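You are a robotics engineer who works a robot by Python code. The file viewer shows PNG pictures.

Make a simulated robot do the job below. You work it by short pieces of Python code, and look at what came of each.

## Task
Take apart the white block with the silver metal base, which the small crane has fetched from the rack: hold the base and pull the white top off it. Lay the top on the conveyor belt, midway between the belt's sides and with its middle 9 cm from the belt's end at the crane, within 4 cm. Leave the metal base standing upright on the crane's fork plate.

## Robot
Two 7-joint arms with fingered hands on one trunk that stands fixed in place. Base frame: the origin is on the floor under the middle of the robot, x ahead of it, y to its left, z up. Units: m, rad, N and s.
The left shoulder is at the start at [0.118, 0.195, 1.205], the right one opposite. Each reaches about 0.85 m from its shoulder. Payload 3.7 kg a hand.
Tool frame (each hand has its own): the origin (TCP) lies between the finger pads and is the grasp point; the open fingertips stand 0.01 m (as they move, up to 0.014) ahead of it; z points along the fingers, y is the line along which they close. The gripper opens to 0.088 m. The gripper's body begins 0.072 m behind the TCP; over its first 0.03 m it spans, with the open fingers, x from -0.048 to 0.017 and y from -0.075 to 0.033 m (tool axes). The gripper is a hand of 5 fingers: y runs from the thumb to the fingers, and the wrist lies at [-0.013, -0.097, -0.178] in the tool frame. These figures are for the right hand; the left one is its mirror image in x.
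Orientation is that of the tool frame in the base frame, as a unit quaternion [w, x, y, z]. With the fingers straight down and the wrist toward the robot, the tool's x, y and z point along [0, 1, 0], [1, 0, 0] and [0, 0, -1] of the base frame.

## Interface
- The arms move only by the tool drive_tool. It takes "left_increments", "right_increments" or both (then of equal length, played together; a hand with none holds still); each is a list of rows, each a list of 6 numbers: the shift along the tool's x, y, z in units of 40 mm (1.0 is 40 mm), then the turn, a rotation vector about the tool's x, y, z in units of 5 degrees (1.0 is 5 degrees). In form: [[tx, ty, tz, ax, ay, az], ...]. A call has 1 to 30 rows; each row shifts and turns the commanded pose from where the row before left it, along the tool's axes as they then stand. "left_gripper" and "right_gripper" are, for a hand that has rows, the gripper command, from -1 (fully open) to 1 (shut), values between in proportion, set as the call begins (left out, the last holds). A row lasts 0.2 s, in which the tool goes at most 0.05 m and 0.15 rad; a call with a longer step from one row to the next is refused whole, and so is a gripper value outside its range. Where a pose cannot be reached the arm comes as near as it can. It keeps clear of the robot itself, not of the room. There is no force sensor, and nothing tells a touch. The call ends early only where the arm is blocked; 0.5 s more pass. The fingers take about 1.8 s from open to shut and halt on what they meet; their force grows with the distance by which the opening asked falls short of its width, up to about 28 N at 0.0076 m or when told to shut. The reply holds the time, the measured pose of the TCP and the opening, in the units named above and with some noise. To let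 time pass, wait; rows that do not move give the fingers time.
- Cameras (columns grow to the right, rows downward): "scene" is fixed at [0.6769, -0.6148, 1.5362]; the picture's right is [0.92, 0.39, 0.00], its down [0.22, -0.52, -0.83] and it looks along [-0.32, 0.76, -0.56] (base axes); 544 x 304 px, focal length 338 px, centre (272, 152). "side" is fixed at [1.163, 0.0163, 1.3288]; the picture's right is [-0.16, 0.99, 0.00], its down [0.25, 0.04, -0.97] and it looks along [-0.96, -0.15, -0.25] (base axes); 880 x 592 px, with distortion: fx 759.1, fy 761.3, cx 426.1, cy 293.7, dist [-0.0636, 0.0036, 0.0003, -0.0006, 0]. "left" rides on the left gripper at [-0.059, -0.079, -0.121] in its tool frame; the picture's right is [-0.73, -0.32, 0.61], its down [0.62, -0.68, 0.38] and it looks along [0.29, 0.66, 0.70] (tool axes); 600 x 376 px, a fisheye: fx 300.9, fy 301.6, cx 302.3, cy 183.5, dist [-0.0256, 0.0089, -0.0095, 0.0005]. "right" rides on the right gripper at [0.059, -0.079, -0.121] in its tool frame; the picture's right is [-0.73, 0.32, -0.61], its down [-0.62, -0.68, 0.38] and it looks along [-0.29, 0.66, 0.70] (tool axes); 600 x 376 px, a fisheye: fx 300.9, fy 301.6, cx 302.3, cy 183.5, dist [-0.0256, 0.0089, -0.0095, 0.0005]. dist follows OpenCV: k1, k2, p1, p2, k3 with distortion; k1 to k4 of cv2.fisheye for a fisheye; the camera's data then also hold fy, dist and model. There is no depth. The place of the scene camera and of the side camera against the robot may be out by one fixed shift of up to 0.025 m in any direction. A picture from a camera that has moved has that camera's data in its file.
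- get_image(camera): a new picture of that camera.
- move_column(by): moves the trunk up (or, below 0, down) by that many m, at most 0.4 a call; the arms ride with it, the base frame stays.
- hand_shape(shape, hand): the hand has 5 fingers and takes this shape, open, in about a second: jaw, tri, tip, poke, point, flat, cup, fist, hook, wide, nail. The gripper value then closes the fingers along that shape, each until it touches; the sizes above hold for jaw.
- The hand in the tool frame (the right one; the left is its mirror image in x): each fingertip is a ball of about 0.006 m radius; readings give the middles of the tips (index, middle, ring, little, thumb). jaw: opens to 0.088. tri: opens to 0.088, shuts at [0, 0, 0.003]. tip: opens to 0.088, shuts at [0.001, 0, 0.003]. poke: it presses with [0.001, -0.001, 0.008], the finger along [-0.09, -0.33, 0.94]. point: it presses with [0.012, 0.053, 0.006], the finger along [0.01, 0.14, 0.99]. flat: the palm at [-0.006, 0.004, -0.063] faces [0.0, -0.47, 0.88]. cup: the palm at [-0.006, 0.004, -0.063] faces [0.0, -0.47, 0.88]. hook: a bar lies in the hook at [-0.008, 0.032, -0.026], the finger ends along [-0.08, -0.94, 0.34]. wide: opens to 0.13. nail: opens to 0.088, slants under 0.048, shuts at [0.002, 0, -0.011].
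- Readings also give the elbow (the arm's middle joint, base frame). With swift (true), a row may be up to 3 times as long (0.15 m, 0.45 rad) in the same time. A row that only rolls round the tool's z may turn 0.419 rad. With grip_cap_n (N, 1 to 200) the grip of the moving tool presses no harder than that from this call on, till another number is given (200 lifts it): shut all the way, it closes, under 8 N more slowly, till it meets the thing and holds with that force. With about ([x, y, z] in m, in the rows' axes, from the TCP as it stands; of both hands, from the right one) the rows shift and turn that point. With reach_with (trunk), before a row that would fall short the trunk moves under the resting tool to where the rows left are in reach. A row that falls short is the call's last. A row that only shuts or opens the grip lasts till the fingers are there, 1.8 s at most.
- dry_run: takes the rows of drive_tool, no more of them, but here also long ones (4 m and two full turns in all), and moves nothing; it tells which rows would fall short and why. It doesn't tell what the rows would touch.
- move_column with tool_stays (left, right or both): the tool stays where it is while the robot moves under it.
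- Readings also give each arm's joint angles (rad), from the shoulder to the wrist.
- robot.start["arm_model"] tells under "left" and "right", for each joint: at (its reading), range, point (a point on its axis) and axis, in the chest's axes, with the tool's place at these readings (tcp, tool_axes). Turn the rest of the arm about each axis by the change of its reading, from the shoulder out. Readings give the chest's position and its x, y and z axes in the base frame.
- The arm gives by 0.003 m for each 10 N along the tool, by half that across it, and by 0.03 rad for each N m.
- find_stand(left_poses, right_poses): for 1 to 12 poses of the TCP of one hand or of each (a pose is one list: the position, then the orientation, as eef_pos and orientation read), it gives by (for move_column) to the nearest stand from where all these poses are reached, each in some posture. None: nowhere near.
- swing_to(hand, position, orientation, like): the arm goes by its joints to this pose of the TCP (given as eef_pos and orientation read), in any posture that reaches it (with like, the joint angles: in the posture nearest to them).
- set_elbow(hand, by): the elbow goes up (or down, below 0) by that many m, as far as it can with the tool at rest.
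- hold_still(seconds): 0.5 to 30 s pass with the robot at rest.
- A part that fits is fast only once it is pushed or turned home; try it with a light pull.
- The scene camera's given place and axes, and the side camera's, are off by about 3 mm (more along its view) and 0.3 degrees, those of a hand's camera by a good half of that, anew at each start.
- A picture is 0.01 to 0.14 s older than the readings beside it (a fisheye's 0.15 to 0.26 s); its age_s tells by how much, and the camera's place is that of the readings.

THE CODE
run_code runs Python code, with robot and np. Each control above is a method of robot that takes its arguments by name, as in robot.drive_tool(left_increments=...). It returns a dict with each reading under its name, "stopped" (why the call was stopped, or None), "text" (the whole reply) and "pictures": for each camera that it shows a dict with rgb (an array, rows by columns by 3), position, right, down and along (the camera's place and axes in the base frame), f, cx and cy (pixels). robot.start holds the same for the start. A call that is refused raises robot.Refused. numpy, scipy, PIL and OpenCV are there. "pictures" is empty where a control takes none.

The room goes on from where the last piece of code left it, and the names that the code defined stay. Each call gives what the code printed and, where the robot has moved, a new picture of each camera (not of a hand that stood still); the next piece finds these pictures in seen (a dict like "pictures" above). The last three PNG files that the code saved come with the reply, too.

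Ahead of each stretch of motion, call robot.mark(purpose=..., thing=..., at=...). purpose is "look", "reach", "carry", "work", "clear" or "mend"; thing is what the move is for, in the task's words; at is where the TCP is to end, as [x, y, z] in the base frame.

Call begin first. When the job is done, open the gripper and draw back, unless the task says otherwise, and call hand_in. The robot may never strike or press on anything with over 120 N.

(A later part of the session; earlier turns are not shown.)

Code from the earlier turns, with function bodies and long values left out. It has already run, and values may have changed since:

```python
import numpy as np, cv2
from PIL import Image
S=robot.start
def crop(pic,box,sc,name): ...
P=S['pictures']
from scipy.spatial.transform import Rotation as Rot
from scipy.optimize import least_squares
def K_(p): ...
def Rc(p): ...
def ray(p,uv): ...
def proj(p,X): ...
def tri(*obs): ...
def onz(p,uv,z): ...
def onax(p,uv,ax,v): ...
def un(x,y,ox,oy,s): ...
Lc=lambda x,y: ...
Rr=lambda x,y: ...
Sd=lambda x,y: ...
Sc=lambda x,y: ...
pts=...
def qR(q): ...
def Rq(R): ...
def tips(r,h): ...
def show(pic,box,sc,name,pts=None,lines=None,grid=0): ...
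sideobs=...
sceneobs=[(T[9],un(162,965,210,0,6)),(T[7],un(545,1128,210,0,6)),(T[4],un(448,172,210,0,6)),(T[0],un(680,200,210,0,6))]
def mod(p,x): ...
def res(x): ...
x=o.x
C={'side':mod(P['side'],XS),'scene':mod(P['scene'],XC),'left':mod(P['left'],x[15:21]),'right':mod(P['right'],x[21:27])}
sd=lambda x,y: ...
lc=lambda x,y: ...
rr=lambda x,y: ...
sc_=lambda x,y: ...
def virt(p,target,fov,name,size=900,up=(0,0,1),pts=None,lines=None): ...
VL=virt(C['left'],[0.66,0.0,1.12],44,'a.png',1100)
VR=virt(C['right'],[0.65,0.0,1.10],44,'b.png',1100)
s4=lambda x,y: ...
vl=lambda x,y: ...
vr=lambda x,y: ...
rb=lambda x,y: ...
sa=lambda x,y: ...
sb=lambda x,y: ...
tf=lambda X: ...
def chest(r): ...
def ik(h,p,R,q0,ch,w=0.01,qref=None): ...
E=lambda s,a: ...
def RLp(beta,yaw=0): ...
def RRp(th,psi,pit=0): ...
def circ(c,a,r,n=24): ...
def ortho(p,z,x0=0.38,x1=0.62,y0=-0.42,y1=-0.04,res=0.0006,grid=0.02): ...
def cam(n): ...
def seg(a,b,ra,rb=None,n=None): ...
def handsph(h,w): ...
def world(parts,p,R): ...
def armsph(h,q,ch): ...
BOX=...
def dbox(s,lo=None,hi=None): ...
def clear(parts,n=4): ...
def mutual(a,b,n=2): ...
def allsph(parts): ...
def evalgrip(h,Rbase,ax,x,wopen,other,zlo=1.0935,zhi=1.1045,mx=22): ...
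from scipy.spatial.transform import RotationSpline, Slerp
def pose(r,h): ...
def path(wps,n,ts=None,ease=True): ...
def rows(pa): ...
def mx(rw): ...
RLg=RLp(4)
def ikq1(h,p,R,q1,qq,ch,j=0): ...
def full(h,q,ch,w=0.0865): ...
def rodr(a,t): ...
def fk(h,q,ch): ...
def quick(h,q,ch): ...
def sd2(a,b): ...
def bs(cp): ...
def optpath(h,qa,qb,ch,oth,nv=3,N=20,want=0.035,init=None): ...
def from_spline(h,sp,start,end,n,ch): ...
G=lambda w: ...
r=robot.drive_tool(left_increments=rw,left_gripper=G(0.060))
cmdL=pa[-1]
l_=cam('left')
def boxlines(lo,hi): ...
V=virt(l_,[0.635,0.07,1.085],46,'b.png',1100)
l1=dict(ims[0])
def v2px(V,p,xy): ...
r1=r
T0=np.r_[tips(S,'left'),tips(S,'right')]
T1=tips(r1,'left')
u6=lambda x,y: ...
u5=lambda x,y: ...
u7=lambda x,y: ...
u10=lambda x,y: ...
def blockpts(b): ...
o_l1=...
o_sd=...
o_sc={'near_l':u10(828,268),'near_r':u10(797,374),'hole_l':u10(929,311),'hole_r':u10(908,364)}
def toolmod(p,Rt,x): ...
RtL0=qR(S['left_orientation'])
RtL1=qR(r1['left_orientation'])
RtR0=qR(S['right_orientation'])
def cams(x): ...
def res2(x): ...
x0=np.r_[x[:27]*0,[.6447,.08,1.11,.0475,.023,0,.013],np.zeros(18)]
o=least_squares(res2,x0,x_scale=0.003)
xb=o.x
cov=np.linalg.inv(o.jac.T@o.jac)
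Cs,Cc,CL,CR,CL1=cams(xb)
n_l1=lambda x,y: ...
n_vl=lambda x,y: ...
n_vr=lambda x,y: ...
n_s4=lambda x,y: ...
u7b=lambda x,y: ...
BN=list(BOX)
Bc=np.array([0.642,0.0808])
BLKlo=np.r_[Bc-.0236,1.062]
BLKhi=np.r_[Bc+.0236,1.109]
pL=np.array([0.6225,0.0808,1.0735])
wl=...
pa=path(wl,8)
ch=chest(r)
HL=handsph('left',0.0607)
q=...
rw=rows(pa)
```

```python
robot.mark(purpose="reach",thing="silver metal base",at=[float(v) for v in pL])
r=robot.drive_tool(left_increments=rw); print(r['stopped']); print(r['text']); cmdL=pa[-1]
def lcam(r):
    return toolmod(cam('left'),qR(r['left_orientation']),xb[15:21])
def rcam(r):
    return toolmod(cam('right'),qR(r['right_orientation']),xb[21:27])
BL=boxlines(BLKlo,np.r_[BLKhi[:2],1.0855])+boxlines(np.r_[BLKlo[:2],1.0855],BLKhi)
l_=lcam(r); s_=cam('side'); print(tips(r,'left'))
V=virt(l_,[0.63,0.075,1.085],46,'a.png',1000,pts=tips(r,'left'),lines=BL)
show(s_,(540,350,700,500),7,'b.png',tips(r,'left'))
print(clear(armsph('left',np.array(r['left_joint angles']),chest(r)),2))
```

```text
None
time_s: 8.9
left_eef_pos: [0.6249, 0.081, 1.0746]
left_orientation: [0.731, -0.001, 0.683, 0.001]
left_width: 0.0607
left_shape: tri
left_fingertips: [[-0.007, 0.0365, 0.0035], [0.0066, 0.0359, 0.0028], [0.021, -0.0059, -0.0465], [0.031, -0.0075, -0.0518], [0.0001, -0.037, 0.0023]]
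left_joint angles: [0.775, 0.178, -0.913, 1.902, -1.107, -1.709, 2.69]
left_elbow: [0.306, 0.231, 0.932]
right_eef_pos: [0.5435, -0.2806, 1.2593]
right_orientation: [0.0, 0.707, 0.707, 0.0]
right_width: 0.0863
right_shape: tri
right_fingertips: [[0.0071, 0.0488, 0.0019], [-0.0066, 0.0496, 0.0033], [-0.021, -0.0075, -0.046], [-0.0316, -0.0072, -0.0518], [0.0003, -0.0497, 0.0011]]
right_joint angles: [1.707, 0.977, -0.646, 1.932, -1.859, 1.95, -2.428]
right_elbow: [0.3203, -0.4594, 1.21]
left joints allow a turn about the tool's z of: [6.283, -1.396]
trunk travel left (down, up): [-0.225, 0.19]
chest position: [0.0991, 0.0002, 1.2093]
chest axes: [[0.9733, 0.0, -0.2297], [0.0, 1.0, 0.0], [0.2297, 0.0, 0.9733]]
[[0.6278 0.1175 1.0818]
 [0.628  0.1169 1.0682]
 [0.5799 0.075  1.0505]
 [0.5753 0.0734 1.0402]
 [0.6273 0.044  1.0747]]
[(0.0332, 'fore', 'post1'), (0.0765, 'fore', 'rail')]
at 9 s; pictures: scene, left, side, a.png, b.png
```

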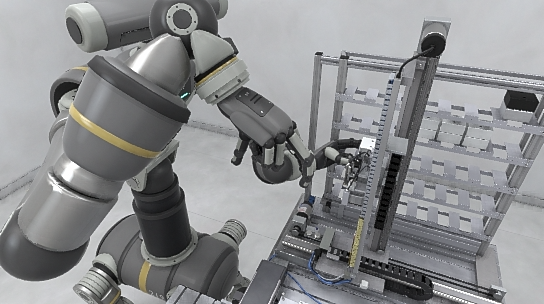

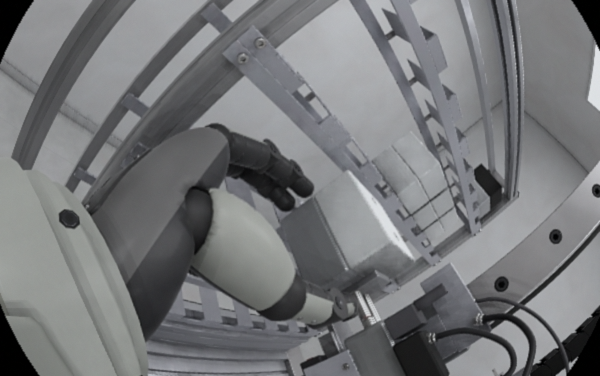

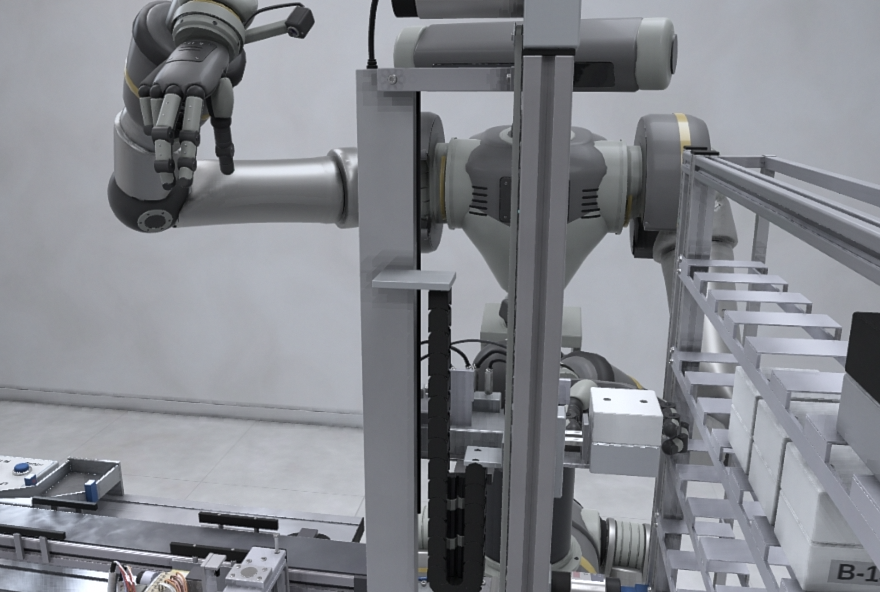

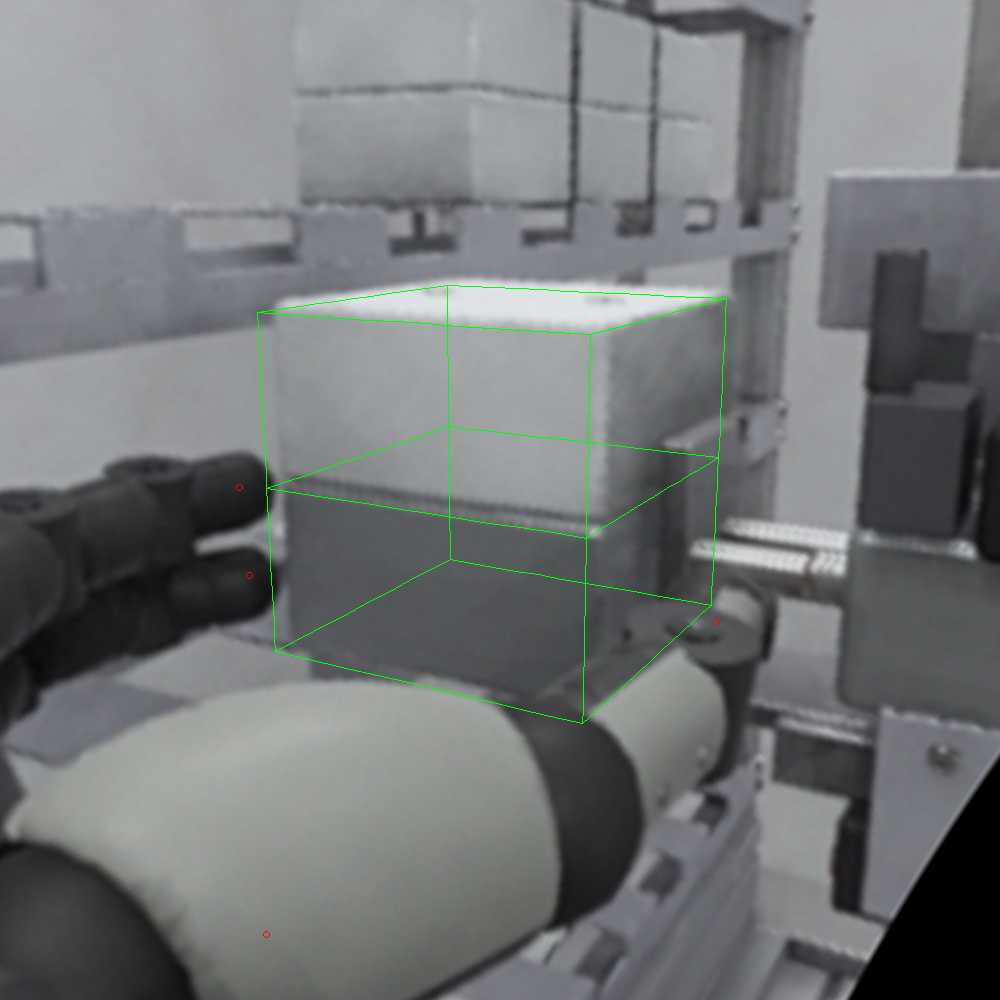

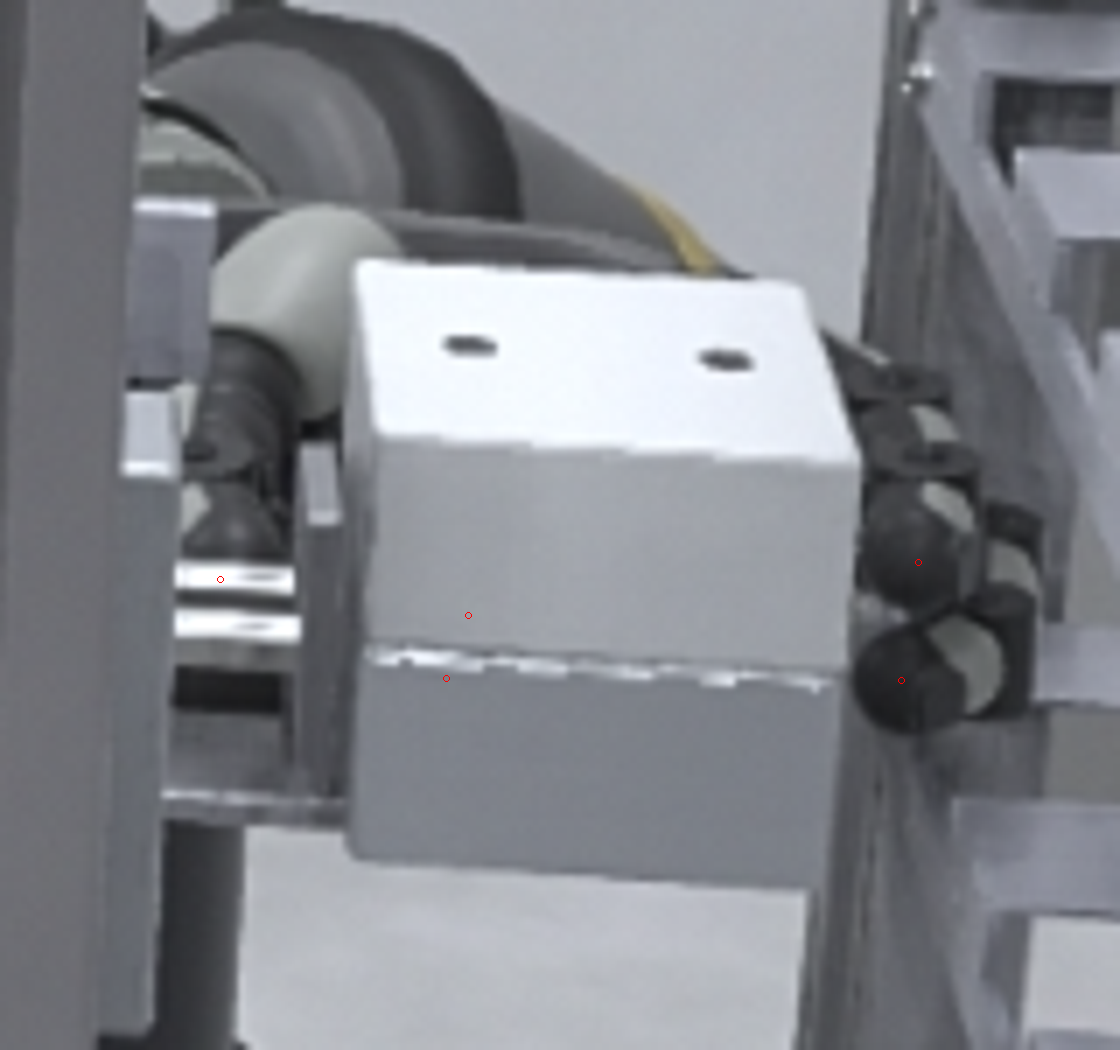

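```python
ims=[lcam(r) for _ in range(4)]; l2=dict(ims[0]); l2['rgb']=np.mean([i['rgb'] for i in ims],0).astype(np.uint8)
print((l2['position']-r['left_eef_pos'])@qR(r['left_orientation']))
ob={'near_l':(275,303),'near_r':(608,326),'far_r':(729,293),'far_l':(445,279),'s_near_l':(285,480),'s_near_r':(604,521),'hole_l':(436,291),'hole_r':(606,299)}
def f(x):
    b=blockpts([x[0],x[1],x[2],.0472,.0234,0.3,.0132]); return np.concatenate([proj(V,b[k])[0]-uv for k,uv in ob.items()])
o=least_squares(f,[.642,.08,1.109],x_scale=.001); print('block by left cam',o.x,o.fun.round(0))
for nm,uvs,uvl in(('index',(912,555),(232,490)),('middle',(910,680),(238,583))):
    print(nm,onax(s_,u7(*uvs),0,0.626),onax(V,uvl,1,0.117))
print(fk('left',np.array(r['left_joint angles']),chest(r))[0])
c_=cam('scene'); show(c_,(310,120,400,190),12,'a.png',tips(r,'left'),BL)
```

```text
[-0.0592 -0.0776 -0.1223]
block by left cam [0.6454 0.0808 1.1098] [-1.  1. -3. -2.  5. -2. 12. -0. -2. -3. -4.  2. -0.  2. -2.  3.]
index [0.626  0.1171 1.0818] [0.6255 0.117  1.0821]
middle [0.626  0.1181 1.0673] [0.6256 0.117  1.0678]
[0.6244 0.0817 1.0744]
at 9 s; pictures: a.png
```

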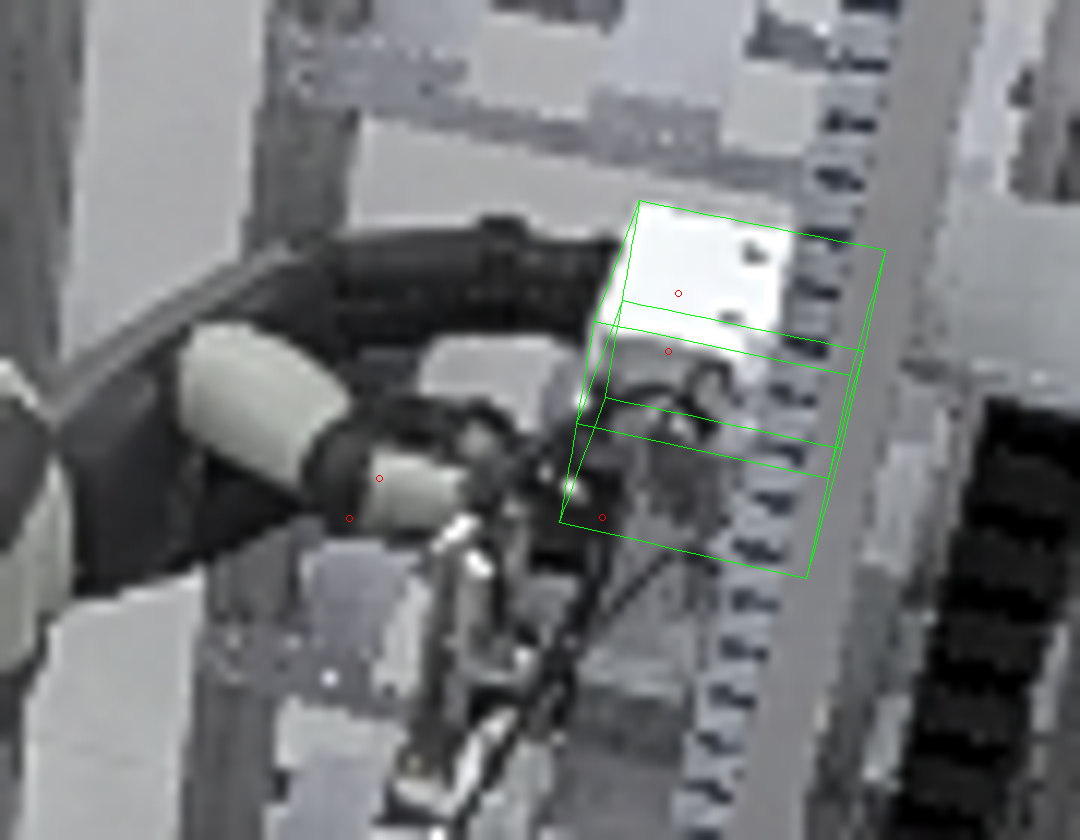

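```python
g=robot.get_image(camera='left'); print(g['text'],g['pictures']['left']['age_s'])
r=robot.hold_still(seconds=0.5); print(r['text'][:420])
ims=[lcam(r) for _ in range(4)]; l3=dict(ims[0]); l3['rgb']=np.mean([i['rgb'] for i in ims],0).astype(np.uint8)
print(l3['position'],l2['position'],l3['age_s'])
print(np.abs(l3['rgb'].astype(float)-l2['rgb']).mean())
V=virt(l3,[0.63,0.075,1.085],46,'a.png',1000,pts=tips(r,'left'),lines=BL)
a=np.dstack([l3['rgb'][...,1],l2['rgb'][...,1],l2['rgb'][...,1]]); Image.fromarray(a[130:376,250:500]).resize((1000,984),Image.BICUBIC).save('b.png')
```

```text
taken 0.214
time_s: 9.4
left_eef_pos: [0.6247, 0.0809, 1.0748]
left_orientation: [0.731, 0.0, 0.683, 0.001]
left_width: 0.0607
left_shape: tri
left_fingertips: [[-0.007, 0.0365, 0.0035], [0.0066, 0.0359, 0.0028], [0.021, -0.0059, -0.0465], [0.031, -0.0075, -0.0518], [0.0001, -0.037, 0.0023]]
left_joint angles: [0.775, 0.178, -0.915, 1.904, -1.107, -1.709, 2.69]
left_elbow: [0.306, 0.231, 0.932]
right_eef_pos: [0.5435, -0.2806, 1
[0.4988 0.003  1.1255] [0.4991 0.0031 1.1254] 0.192
9.50298463356974
at 9 s; pictures: scene, side, a.png, b.png
```

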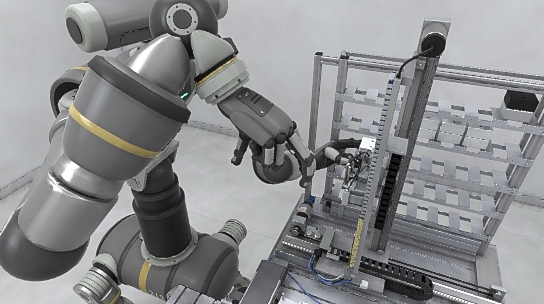

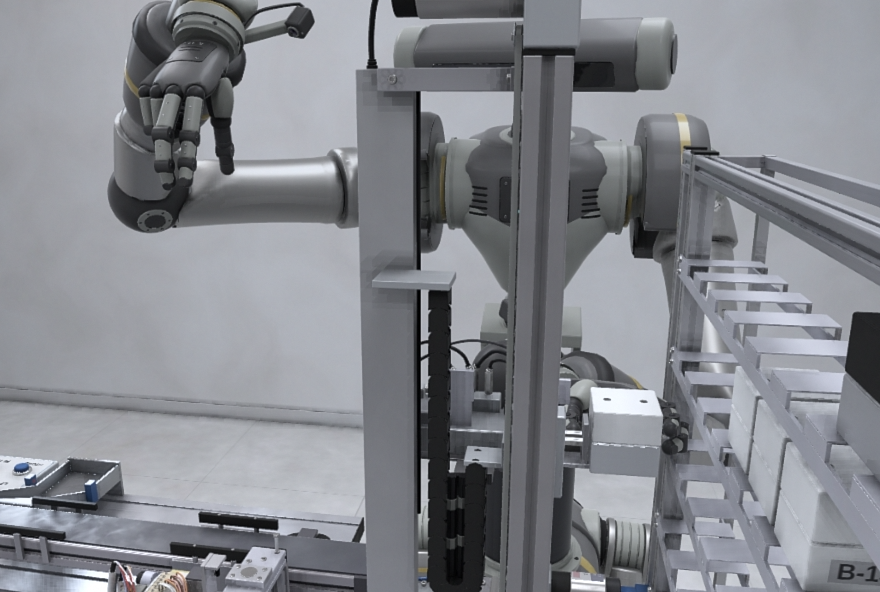

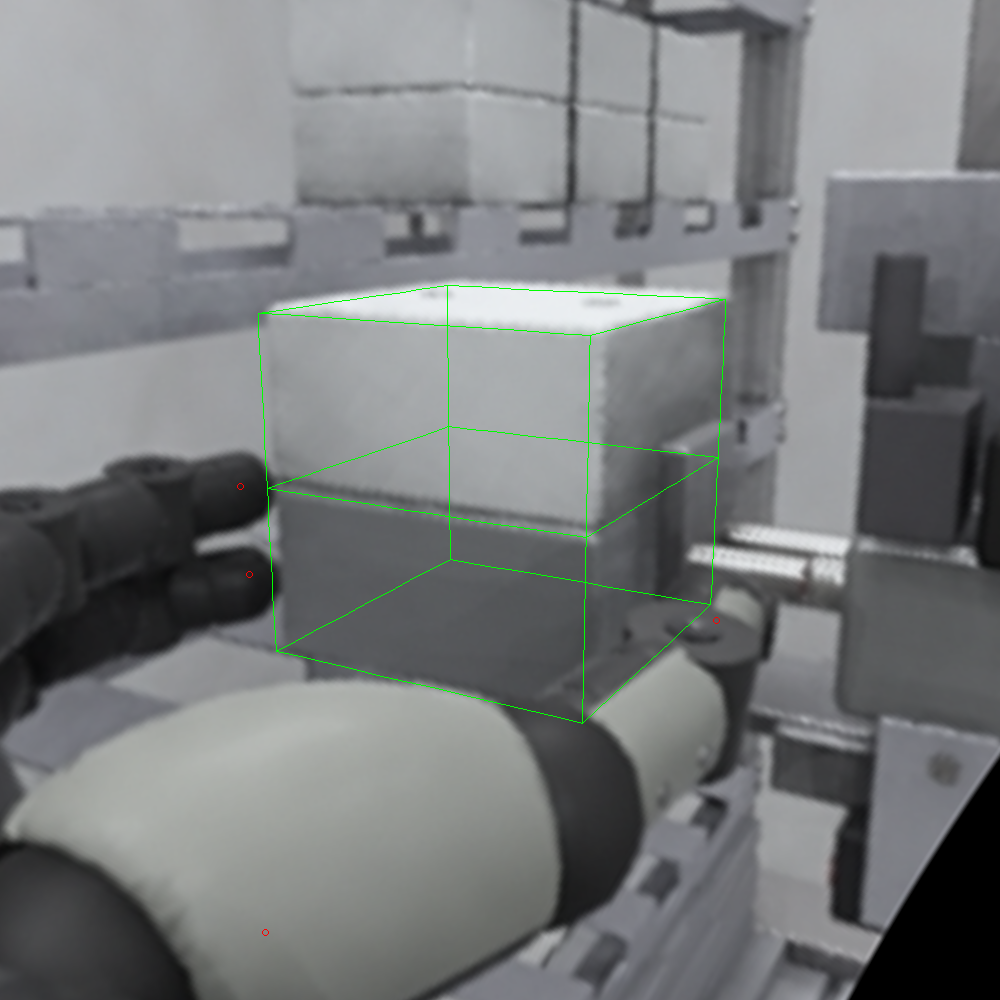

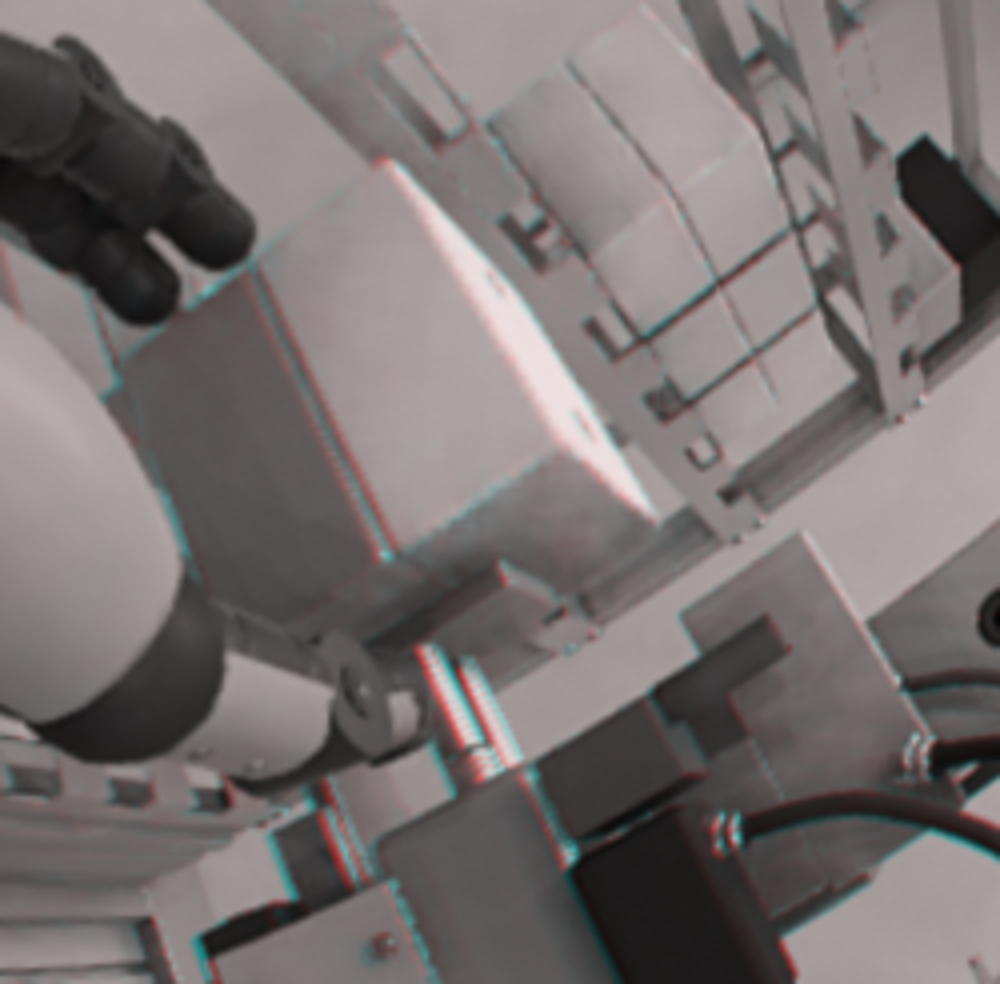

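```python
robot.mark(purpose="reach",thing="silver metal base",at=[0.6242,0.0808,1.0737])
r=robot.drive_tool(left_increments=[[0.025,0,-0.01,0,0,0]]+[[0]*6]*5,left_gripper=1.0); print(r['stopped']); print(r['text'][:420])
print(tips(r,'left'))
Bc=np.array([0.6432,0.0805]); BLKlo=np.r_[Bc-.0236,1.0626]; BLKhi=np.r_[Bc+.0236,1.1094]
BL=boxlines(BLKlo,np.r_[BLKhi[:2],1.086])+boxlines(np.r_[BLKlo[:2],1.086],BLKhi)
l_=lcam(r); s_=cam('side')
V=virt(l_,[0.63,0.075,1.085],46,'a.png',1000,pts=tips(r,'left'),lines=BL)
show(s_,(540,350,700,500),7,'b.png',tips(r,'left'));
```

```text
None
time_s: 11.1
left_eef_pos: [0.6239, 0.0805, 1.0744]
left_orientation: [0.731, 0.001, 0.683, 0.002]
left_width: 0.0348
left_shape: tri
left_fingertips: [[-0.0065, 0.0256, 0.0022], [0.0083, 0.0259, 0.0029], [0.0207, -0.0061, -0.0506], [0.0303, -0.0068, -0.0567], [0.0003, -0.0283, 0.0028]]
left_joint angles: [0.771, 0.18, -0.915, 1.902, -1.108, -1.707, 2.693]
left_elbow: [0.3054, 0.2303, 0.9293]
right_eef_pos: [0.5435, 
[[0.6256 0.1061 1.0811]
 [0.6273 0.1064 1.0664]
 [0.5748 0.0744 1.0503]
 [0.5694 0.0738 1.0403]
 [0.6268 0.0522 1.0742]]
at 11 s; pictures: scene, left, side, a.png, b.png
```

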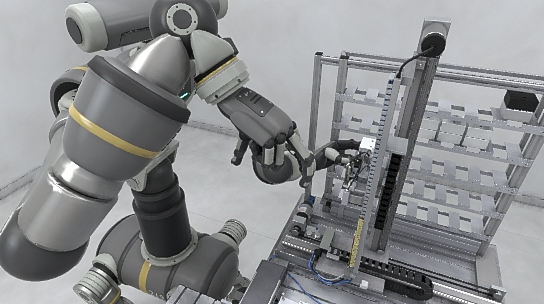

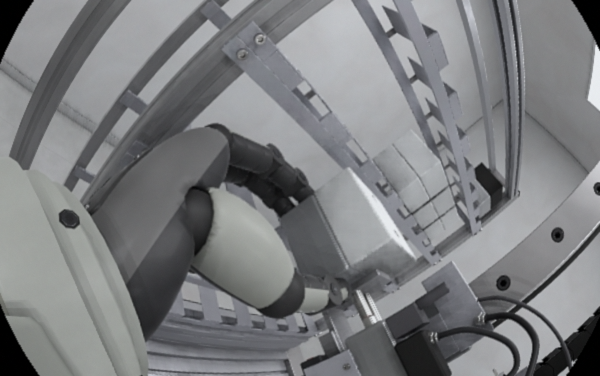

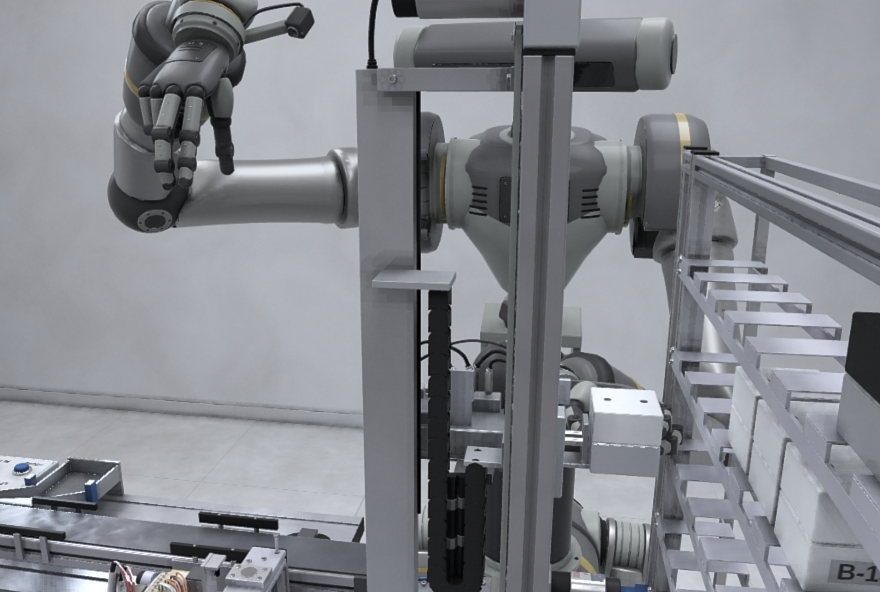

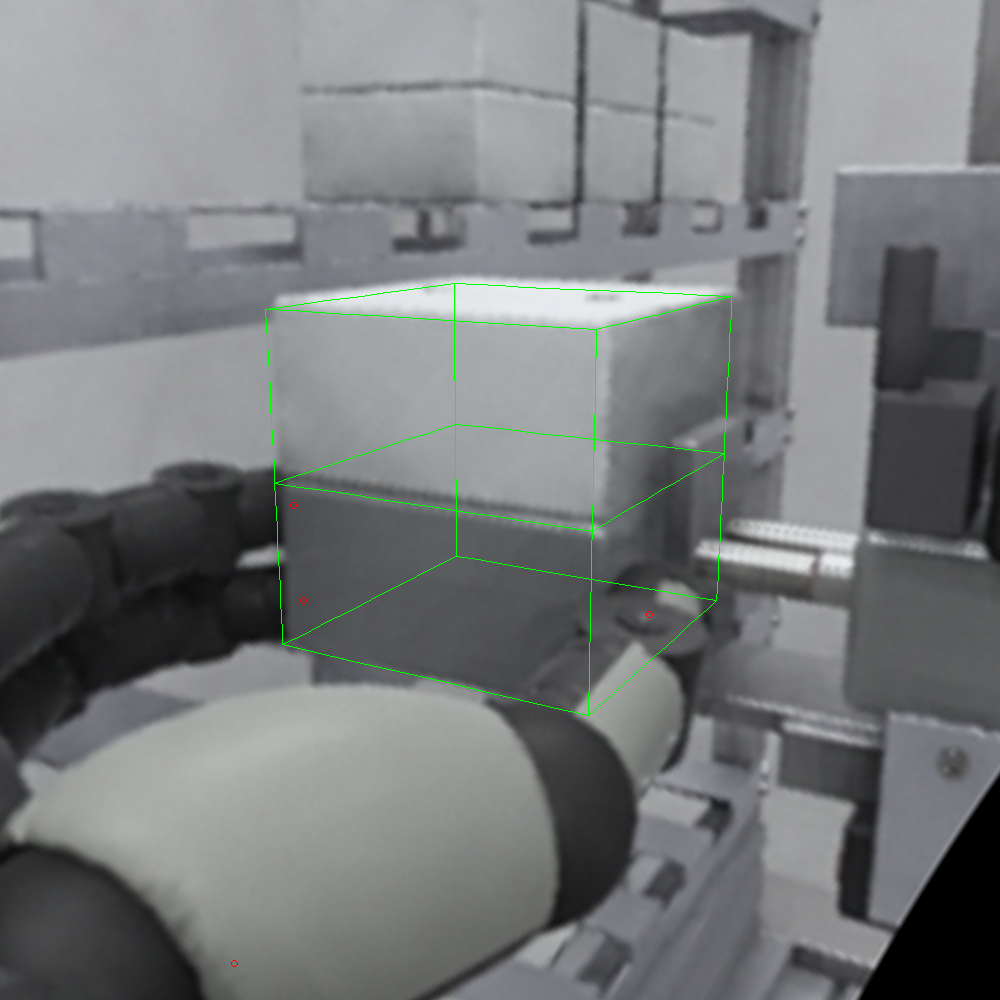

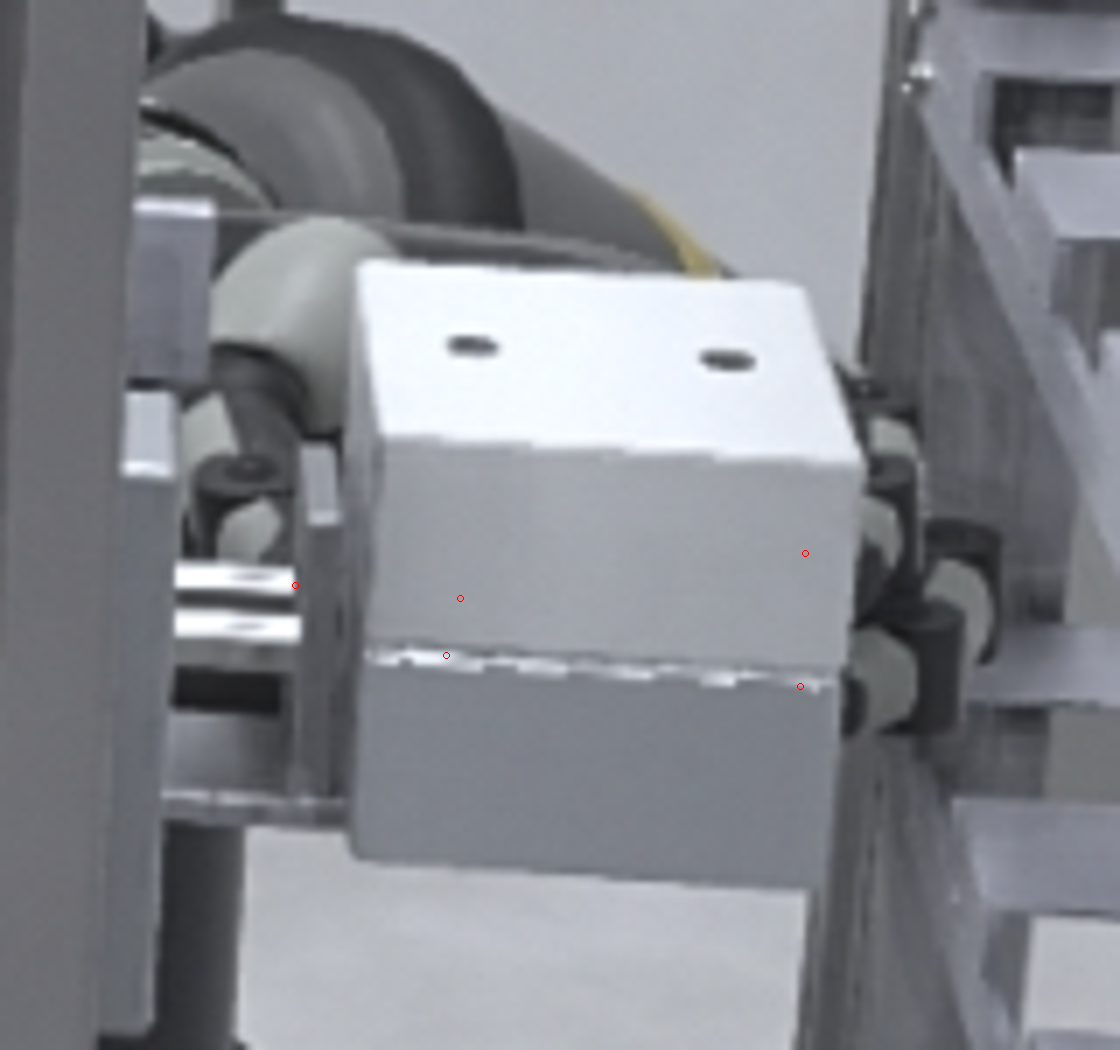

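```python
BOX.update({'mast':([.686,-.002,.8],[.75,.035,1.42]),'brk':([.648,.0,1.10],[.69,.041,1.1265]),'slider':([.668,0,1.03],[.69,.041,1.104])})
BN=list(BOX); BLO=np.array([BOX[k][0] for k in BN]); BHI=np.array([BOX[k][1] for k in BN])
ch=chest(r); qL=np.array(r['left_joint angles']); LW=full('left',qL,ch,0.045); LO=allsph(LW)
_hs=handsph
def handsph(h,w):
    p=_hs(h,w); sg=1 if h=='right' else -1
    def chn(pl,rad): return np.vstack([seg(pl[i],pl[i+1],rad[i],rad[i+1]) for i in range(len(pl)-1)])*[sg,1,1,1]
    p['ring']=chn([(-0.026,0.022,-0.070),(-0.0285,0.023,-0.029),(-0.024,0.0,-0.028),(-0.021,-0.005,-0.046)],[.007,.007,.006,.006])
    p['little']=chn([(-0.042,0.015,-0.070),(-0.0425,0.017,-0.037),(-0.036,-0.002,-0.036),(-0.031,-0.007,-0.05)],[.007,.006,.006,.005])
    return p
out=[]
for psi in(14,17,20,23):
  for th in(-2,0,2,4,6):
    for pit in(0,3,6):
      for y in(0.076,0.078,0.080,0.082):
        R=RRp(th,psi,pit); p=np.array([Bc[0],y,1.1045]); H=handsph('right',0.066)
        cs=[clear(world(H,p+[0,0,dz],R),3) for dz in(0,0.03)]
        hf=0.028/R[0,1]; ti=p+R@[0.007,hf,0.003]; tm=p+R@[-0.008,hf,0.003]; tt=p+R@[0,-hf,0.003]
        if ti[1]<=0.0985 and max(ti[2],tm[2])<1.1035: out.append((min(cs[0][0][0],cs[1][0][0]),psi,th,pit,y,ti.round(3),tt.round(3),cs[0]))
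for psi in(14,17,20,23):
    for t in sorted([t for t in out if t[1]==psi],key=lambda t:-t[0])[:2]: print(t)
```

```text
(0.004, 14, 6, 0, 0.078, array([0.669, 0.092, 1.102]), array([0.615, 0.071, 1.102]), [(0.004, 'little', 'brk'), (0.0048, 'cam', 'post2'), (0.0055, 'ring', 'brk')])
(0.0036, 14, 6, 0, 0.076, array([0.669, 0.09 , 1.102]), array([0.615, 0.069, 1.102]), [(0.0036, 'ring', 'brk'), (0.004, 'little', 'brk'), (0.0062, 'palm', 'mast')])
(0.0054, 17, 4, 0, 0.078, array([0.669, 0.093, 1.102]), array([0.615, 0.07 , 1.102]), [(0.0054, 'cam', 'post2'), (0.0054, 'little', 'brk'), (0.0069, 'palm', 'mast')])
(0.0051, 17, 4, 0, 0.076, array([0.669, 0.091, 1.102]), array([0.615, 0.068, 1.102]), [(0.0051, 'ring', 'brk'), (0.0054, 'little', 'brk'), (0.0061, 'palm', 'mast')])
(0.0066, 20, 2, 0, 0.076, array([0.669, 0.093, 1.102]), array([0.615, 0.066, 1.102]), [(0.0066, 'ring', 'brk'), (0.0067, 'little', 'brk'), (0.007, 'palm', 'mast')])
(0.0066, 20, 2, 3, 0.078, array([0.669, 0.095, 1.103]), array([0.615, 0.068, 1.1  ]), [(0.0066, 'little', 'brk'), (0.008, 'ring', 'brk'), (0.0086, 'cam', 'post2')])
(0.0082, 23, 0, 3, 0.08, array([0.669, 0.098, 1.103]), array([0.615, 0.068, 1.1  ]), [(0.0082, 'cam', 'post2'), (0.0085, 'little', 'brk'), (0.011, 'little', 'mast')])
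(0.0081, 23, -2, 3, 0.076, array([0.669, 0.094, 1.103]), array([0.615, 0.064, 1.1  ]), [(0.0081, 'cam', 'post2'), (0.0089, 'ring', 'brk'), (0.0092, 'little', 'brk')])
at 11 s; pictures: none, as the robot has not moved
```

```python
RRg=RRp(2,20,2.5); pR=np.array([Bc[0],0.078,1.104]); r0=pose(r,'right')
sl=Slerp([0,1],Rot.from_matrix([r0[1],RRg]))
pU=np.array([0.640,0.074,1.137])
wr=[r0,(np.array([0.555,-0.09,1.235]),sl(0.6).as_matrix()),(np.array([0.59,0.025,1.195]),sl(0.95).as_matrix()),(np.array([0.625,0.064,1.16]),RRg),(pU,RRg)]
pa=path(wr,17); q=np.array(r['right_joint angles']); HR=handsph('right',0.068)
for p,R in pa:
    q,e=ik('right',p,R,q,ch); Wd=world(HR,p,R); A=armsph('right',q,ch); print(p.round(3),q.round(2),clear(Wd,1),clear(A,1),mutual({**Wd,**A},LW,1))
for q1 in(1.2,1.4,1.6,1.9,2.2):
    qq,c=ikq1('right',pR,RRg,q1,q,ch); A=armsph('right',qq,ch); print(qq.round(2),round(c,5),fk('right',qq,ch)[2][3],clear(A,1),mutual(A,LW,1))
rw=rows(pa); print(mx(rw)); print(robot.dry_run(right_increments=rw+rows(path([pa[-1],(pR,RRg)],4)))['text'])
```

```text
[ 0.544 -0.281  1.259] [ 1.71  0.98 -0.65  1.93 -1.86  1.95 -2.43] [(0.1666, 'index', 'duct')] [(0.2554, 'fore', 'duct')] [(0.2787, 'thumb', 'cam')]
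[ 0.544 -0.271  1.259] [ 1.71  0.96 -0.65  1.94 -1.86  1.95 -2.41] [(0.1578, 'index', 'duct')] [(0.2503, 'fore', 'duct')] [(0.2704, 'thumb', 'cam')]
[ 0.544 -0.252  1.258] [ 1.72  0.92 -0.66  1.95 -1.86  1.96 -2.38] [(0.1406, 'index', 'duct')] [(0.2404, 'fore', 'duct')] [(0.2541, 'thumb', 'cam')]
[ 0.545 -0.224  1.256] [ 1.73  0.86 -0.68  1.97 -1.87  1.96 -2.34] [(0.1163, 'index', 'duct')] [(0.226, 'fore', 'duct')] [(0.2298, 'thumb', 'cam')]
[ 0.546 -0.197  1.253] [ 1.74  0.81 -0.7   1.98 -1.88  1.96 -2.3 ] [(0.0943, 'index', 'duct')] [(0.2125, 'fore', 'duct')] [(0.2059, 'thumb', 'cam')]
[ 0.548 -0.17   1.249] [ 1.74  0.75 -0.73  1.99 -1.89  1.96 -2.27] [(0.0764, 'index', 'duct')] [(0.2, 'fore', 'duct')] [(0.1824, 'thumb', 'cam')]
[ 0.55  -0.143  1.245] [ 1.75  0.69 -0.76  1.99 -1.91  1.95 -2.25] [(0.0629, 'middle', 'duct')] [(0.1883, 'fore', 'duct')] [(0.1597, 'thumb', 'cam')]
[ 0.552 -0.117  1.24 ] [ 1.75  0.63 -0.78  1.98 -1.94  1.93 -2.22] [(0.0525, 'middle', 'duct')] [(0.1765, 'fore', 'duct')] [(0.138, 'thumb', 'cam')]
[ 0.555 -0.091  1.235] [ 1.75  0.57 -0.81  1.97 -1.96  1.92 -2.21] [(0.0496, 'middle', 'duct')] [(0.1642, 'fore', 'duct')] [(0.1178, 'thumb', 'cam')]
[ 0.559 -0.064  1.229] [ 1.75  0.52 -0.84  1.95 -1.99  1.89 -2.2 ] [(0.0459, 'middle', 'duct')] [(0.1507, 'fore', 'duct')] [(0.099, 'thumb', 'cam')]
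[ 0.566 -0.038  1.221] [ 1.75  0.46 -0.88  1.92 -2.02  1.86 -2.2 ] [(0.0499, 'middle', 'duct')] [(0.1377, 'fore', 'duct')] [(0.0827, 'thumb', 'cam')]
[ 0.574 -0.012  1.212] [ 1.74  0.4  -0.91  1.88 -2.06  1.82 -2.21] [(0.0551, 'little', 'duct')] [(0.1257, 'fore', 'duct')] [(0.0713, 'thumb', 'cam')]
[0.583 0.012 1.202] [ 1.73  0.35 -0.94  1.83 -2.1   1.78 -2.23] [(0.0455, 'middle', 'cables')] [(0.1156, 'fore', 'duct')] [(0.0667, 'thumb', 'cam')]
[0.594 0.032 1.191] [ 1.72  0.31 -0.97  1.78 -2.13  1.74 -2.24] [(0.0373, 'middle', 'mast')] [(0.1064, 'fore', 'duct')] [(0.0691, 'thumb', 'cam')]
[0.61  0.051 1.176] [ 1.71  0.26 -1.01  1.71 -2.17  1.69 -2.26] [(0.0293, 'middle', 'mast')] [(0.0943, 'fore', 'duct')] [(0.0793, 'thumb', 'cam')]
[0.626 0.065 1.159] [ 1.69  0.23 -1.04  1.64 -2.21  1.63 -2.29] [(0.0227, 'cam', 'beam')] [(0.0824, 'fore', 'duct')] [(0.0678, 'thumb', 'thumb')]
[0.635 0.071 1.145] [ 1.67  0.21 -1.06  1.6  -2.23  1.6  -2.3 ] [(0.0151, 'little', 'mast')] [(0.0757, 'fore', 'post2')] [(0.0547, 'thumb', 'thumb')]
[0.64  0.074 1.137] [ 1.66  0.21 -1.07  1.59 -2.24  1.58 -2.3 ] [(0.0108, 'little', 'mast')] [(0.071, 'fore', 'post2')] [(0.0477, 'thumb', 'thumb')]
[ 1.24 -0.14 -0.53  1.59 -2.86  1.83 -2.76] 1e-05 [ 0.4091 -0.1321  1.0523] [(0.054, 'fore', 'sens')] [(-0.0167, 'fore', 'cam')]
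[ 1.4   0.06 -0.8   1.59 -2.55  1.71 -2.5 ] 0.0 [ 0.4335 -0.1937  1.0933] [(0.0544, 'fore', 'sens')] [(0.0207, 'fore', 'cam')]
[ 1.6   0.21 -1.08  1.59 -2.3   1.54 -2.3 ] 0.0 [ 0.4457 -0.237   1.1518] [(0.0634, 'fore', 'post2')] [(0.0494, 'fore', 'cam')]
[ 1.9   0.29 -1.48  1.59 -2.03  1.27 -2.11] 0.0 [ 0.4439 -0.2622  1.2391] [(0.0634, 'fore', 'post2')] [(0.0771, 'fore', 'cam')]
[ 2.2   0.26 -1.87  1.59 -1.8   0.97 -2.  ] 0.0 [ 0.4252 -0.2532  1.3237] [(0.0634, 'fore', 'post2')] [(0.0999, 'fore', 'cam')]
(np.float64(0.0284), np.float64(0.032))
every row is in reach
right fingertips at the last pose, as now bent (base frame): [[0.686, 0.102, 1.104], [0.692, 0.089, 1.102], [0.642, 0.054, 1.148], [0.645, 0.044, 1.154], [0.596, 0.061, 1.1]]
at 11 s; pictures: scene, side
```

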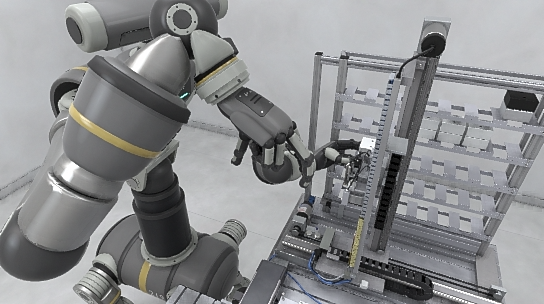

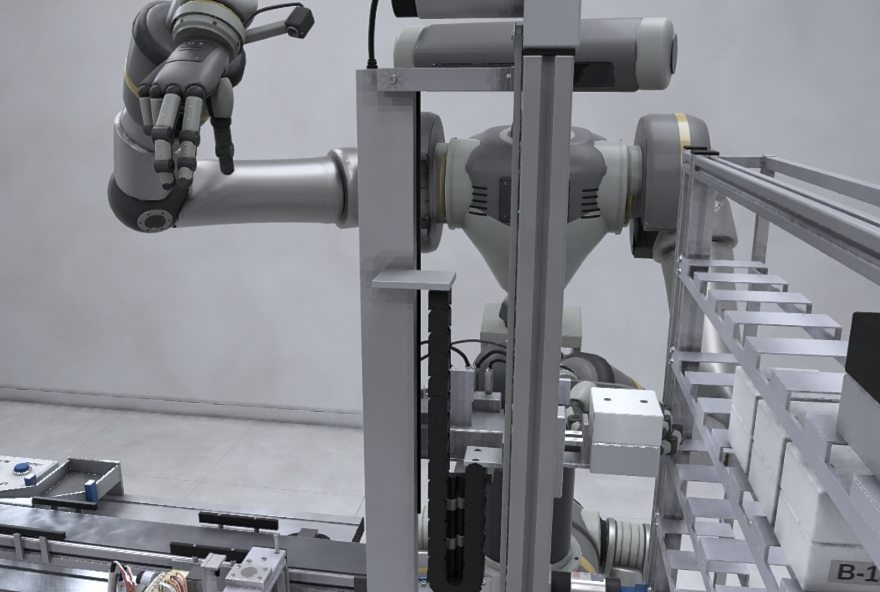

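```python
robot.mark(purpose="reach",thing="white top",at=[float(v) for v in pR])
r=robot.drive_tool(right_increments=rw+[[0]*6],right_gripper=G(0.068)); print(r['stopped']); print(r['text'])
r_=rcam(r); s_=cam('side'); l_=lcam(r); c_=cam('scene'); TR=tips(r,'right'); print(TR)
V=virt(r_,[0.645,0.07,1.115],50,'a.png',1000,pts=TR,lines=BL)
show(s_,(500,170,740,490),4,'b.png',np.r_[TR,[r_['position']]]);
V2=virt(l_,[0.645,0.06,1.135],56,'c.png',1000,pts=TR,lines=BL)
```

```text
None
time_s: 14.9
left_eef_pos: [0.6239, 0.0808, 1.0743]
left_orientation: [0.731, 0.0, 0.683, 0.001]
left_width: 0.0346
left_shape: tri
left_fingertips: [[-0.0065, 0.0256, 0.0022], [0.0083, 0.0259, 0.0029], [0.0207, -0.0037, -0.0546], [0.0308, -0.0053, -0.0589], [0.0003, -0.0283, 0.0028]]
left_joint angles: [0.773, 0.18, -0.913, 1.906, -1.108, -1.709, 2.69]
left_elbow: [0.3035, 0.2309, 0.9256]
right_eef_pos: [0.6367, 0.073, 1.135]
right_orientation: [-0.001, 0.574, 0.818, 0.028]
right_width: 0.0683
right_shape: tri
right_fingertips: [[0.0069, 0.0401, 0.0033], [-0.0068, 0.0399, 0.0028], [-0.0216, -0.0063, -0.0456], [-0.0308, -0.0069, -0.0525], [0.0003, -0.0412, 0.0033]]
right_joint angles: [1.803, 0.267, -1.255, 1.6, -2.112, 1.456, -2.199]
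right_elbow: [0.4482, -0.2555, 1.2149]
right joints allow a turn about the tool's z of: [1.92, -0.524]
trunk travel left (down, up): [-0.225, 0.19]
chest position: [0.0994, 0.0003, 1.2093]
chest axes: [[0.9726, 0.0, -0.2325], [0.0, 1.0, 0.0], [0.2325, 0.0, 0.9726]]
[[0.6721 0.0932 1.1337]
 [0.6766 0.0803 1.1338]
 [0.6367 0.0484 1.1795]
 [0.6391 0.0393 1.1861]
 [0.598  0.0595 1.1299]]
at 15 s; pictures: scene, right, side, a.png, b.png, c.png
```

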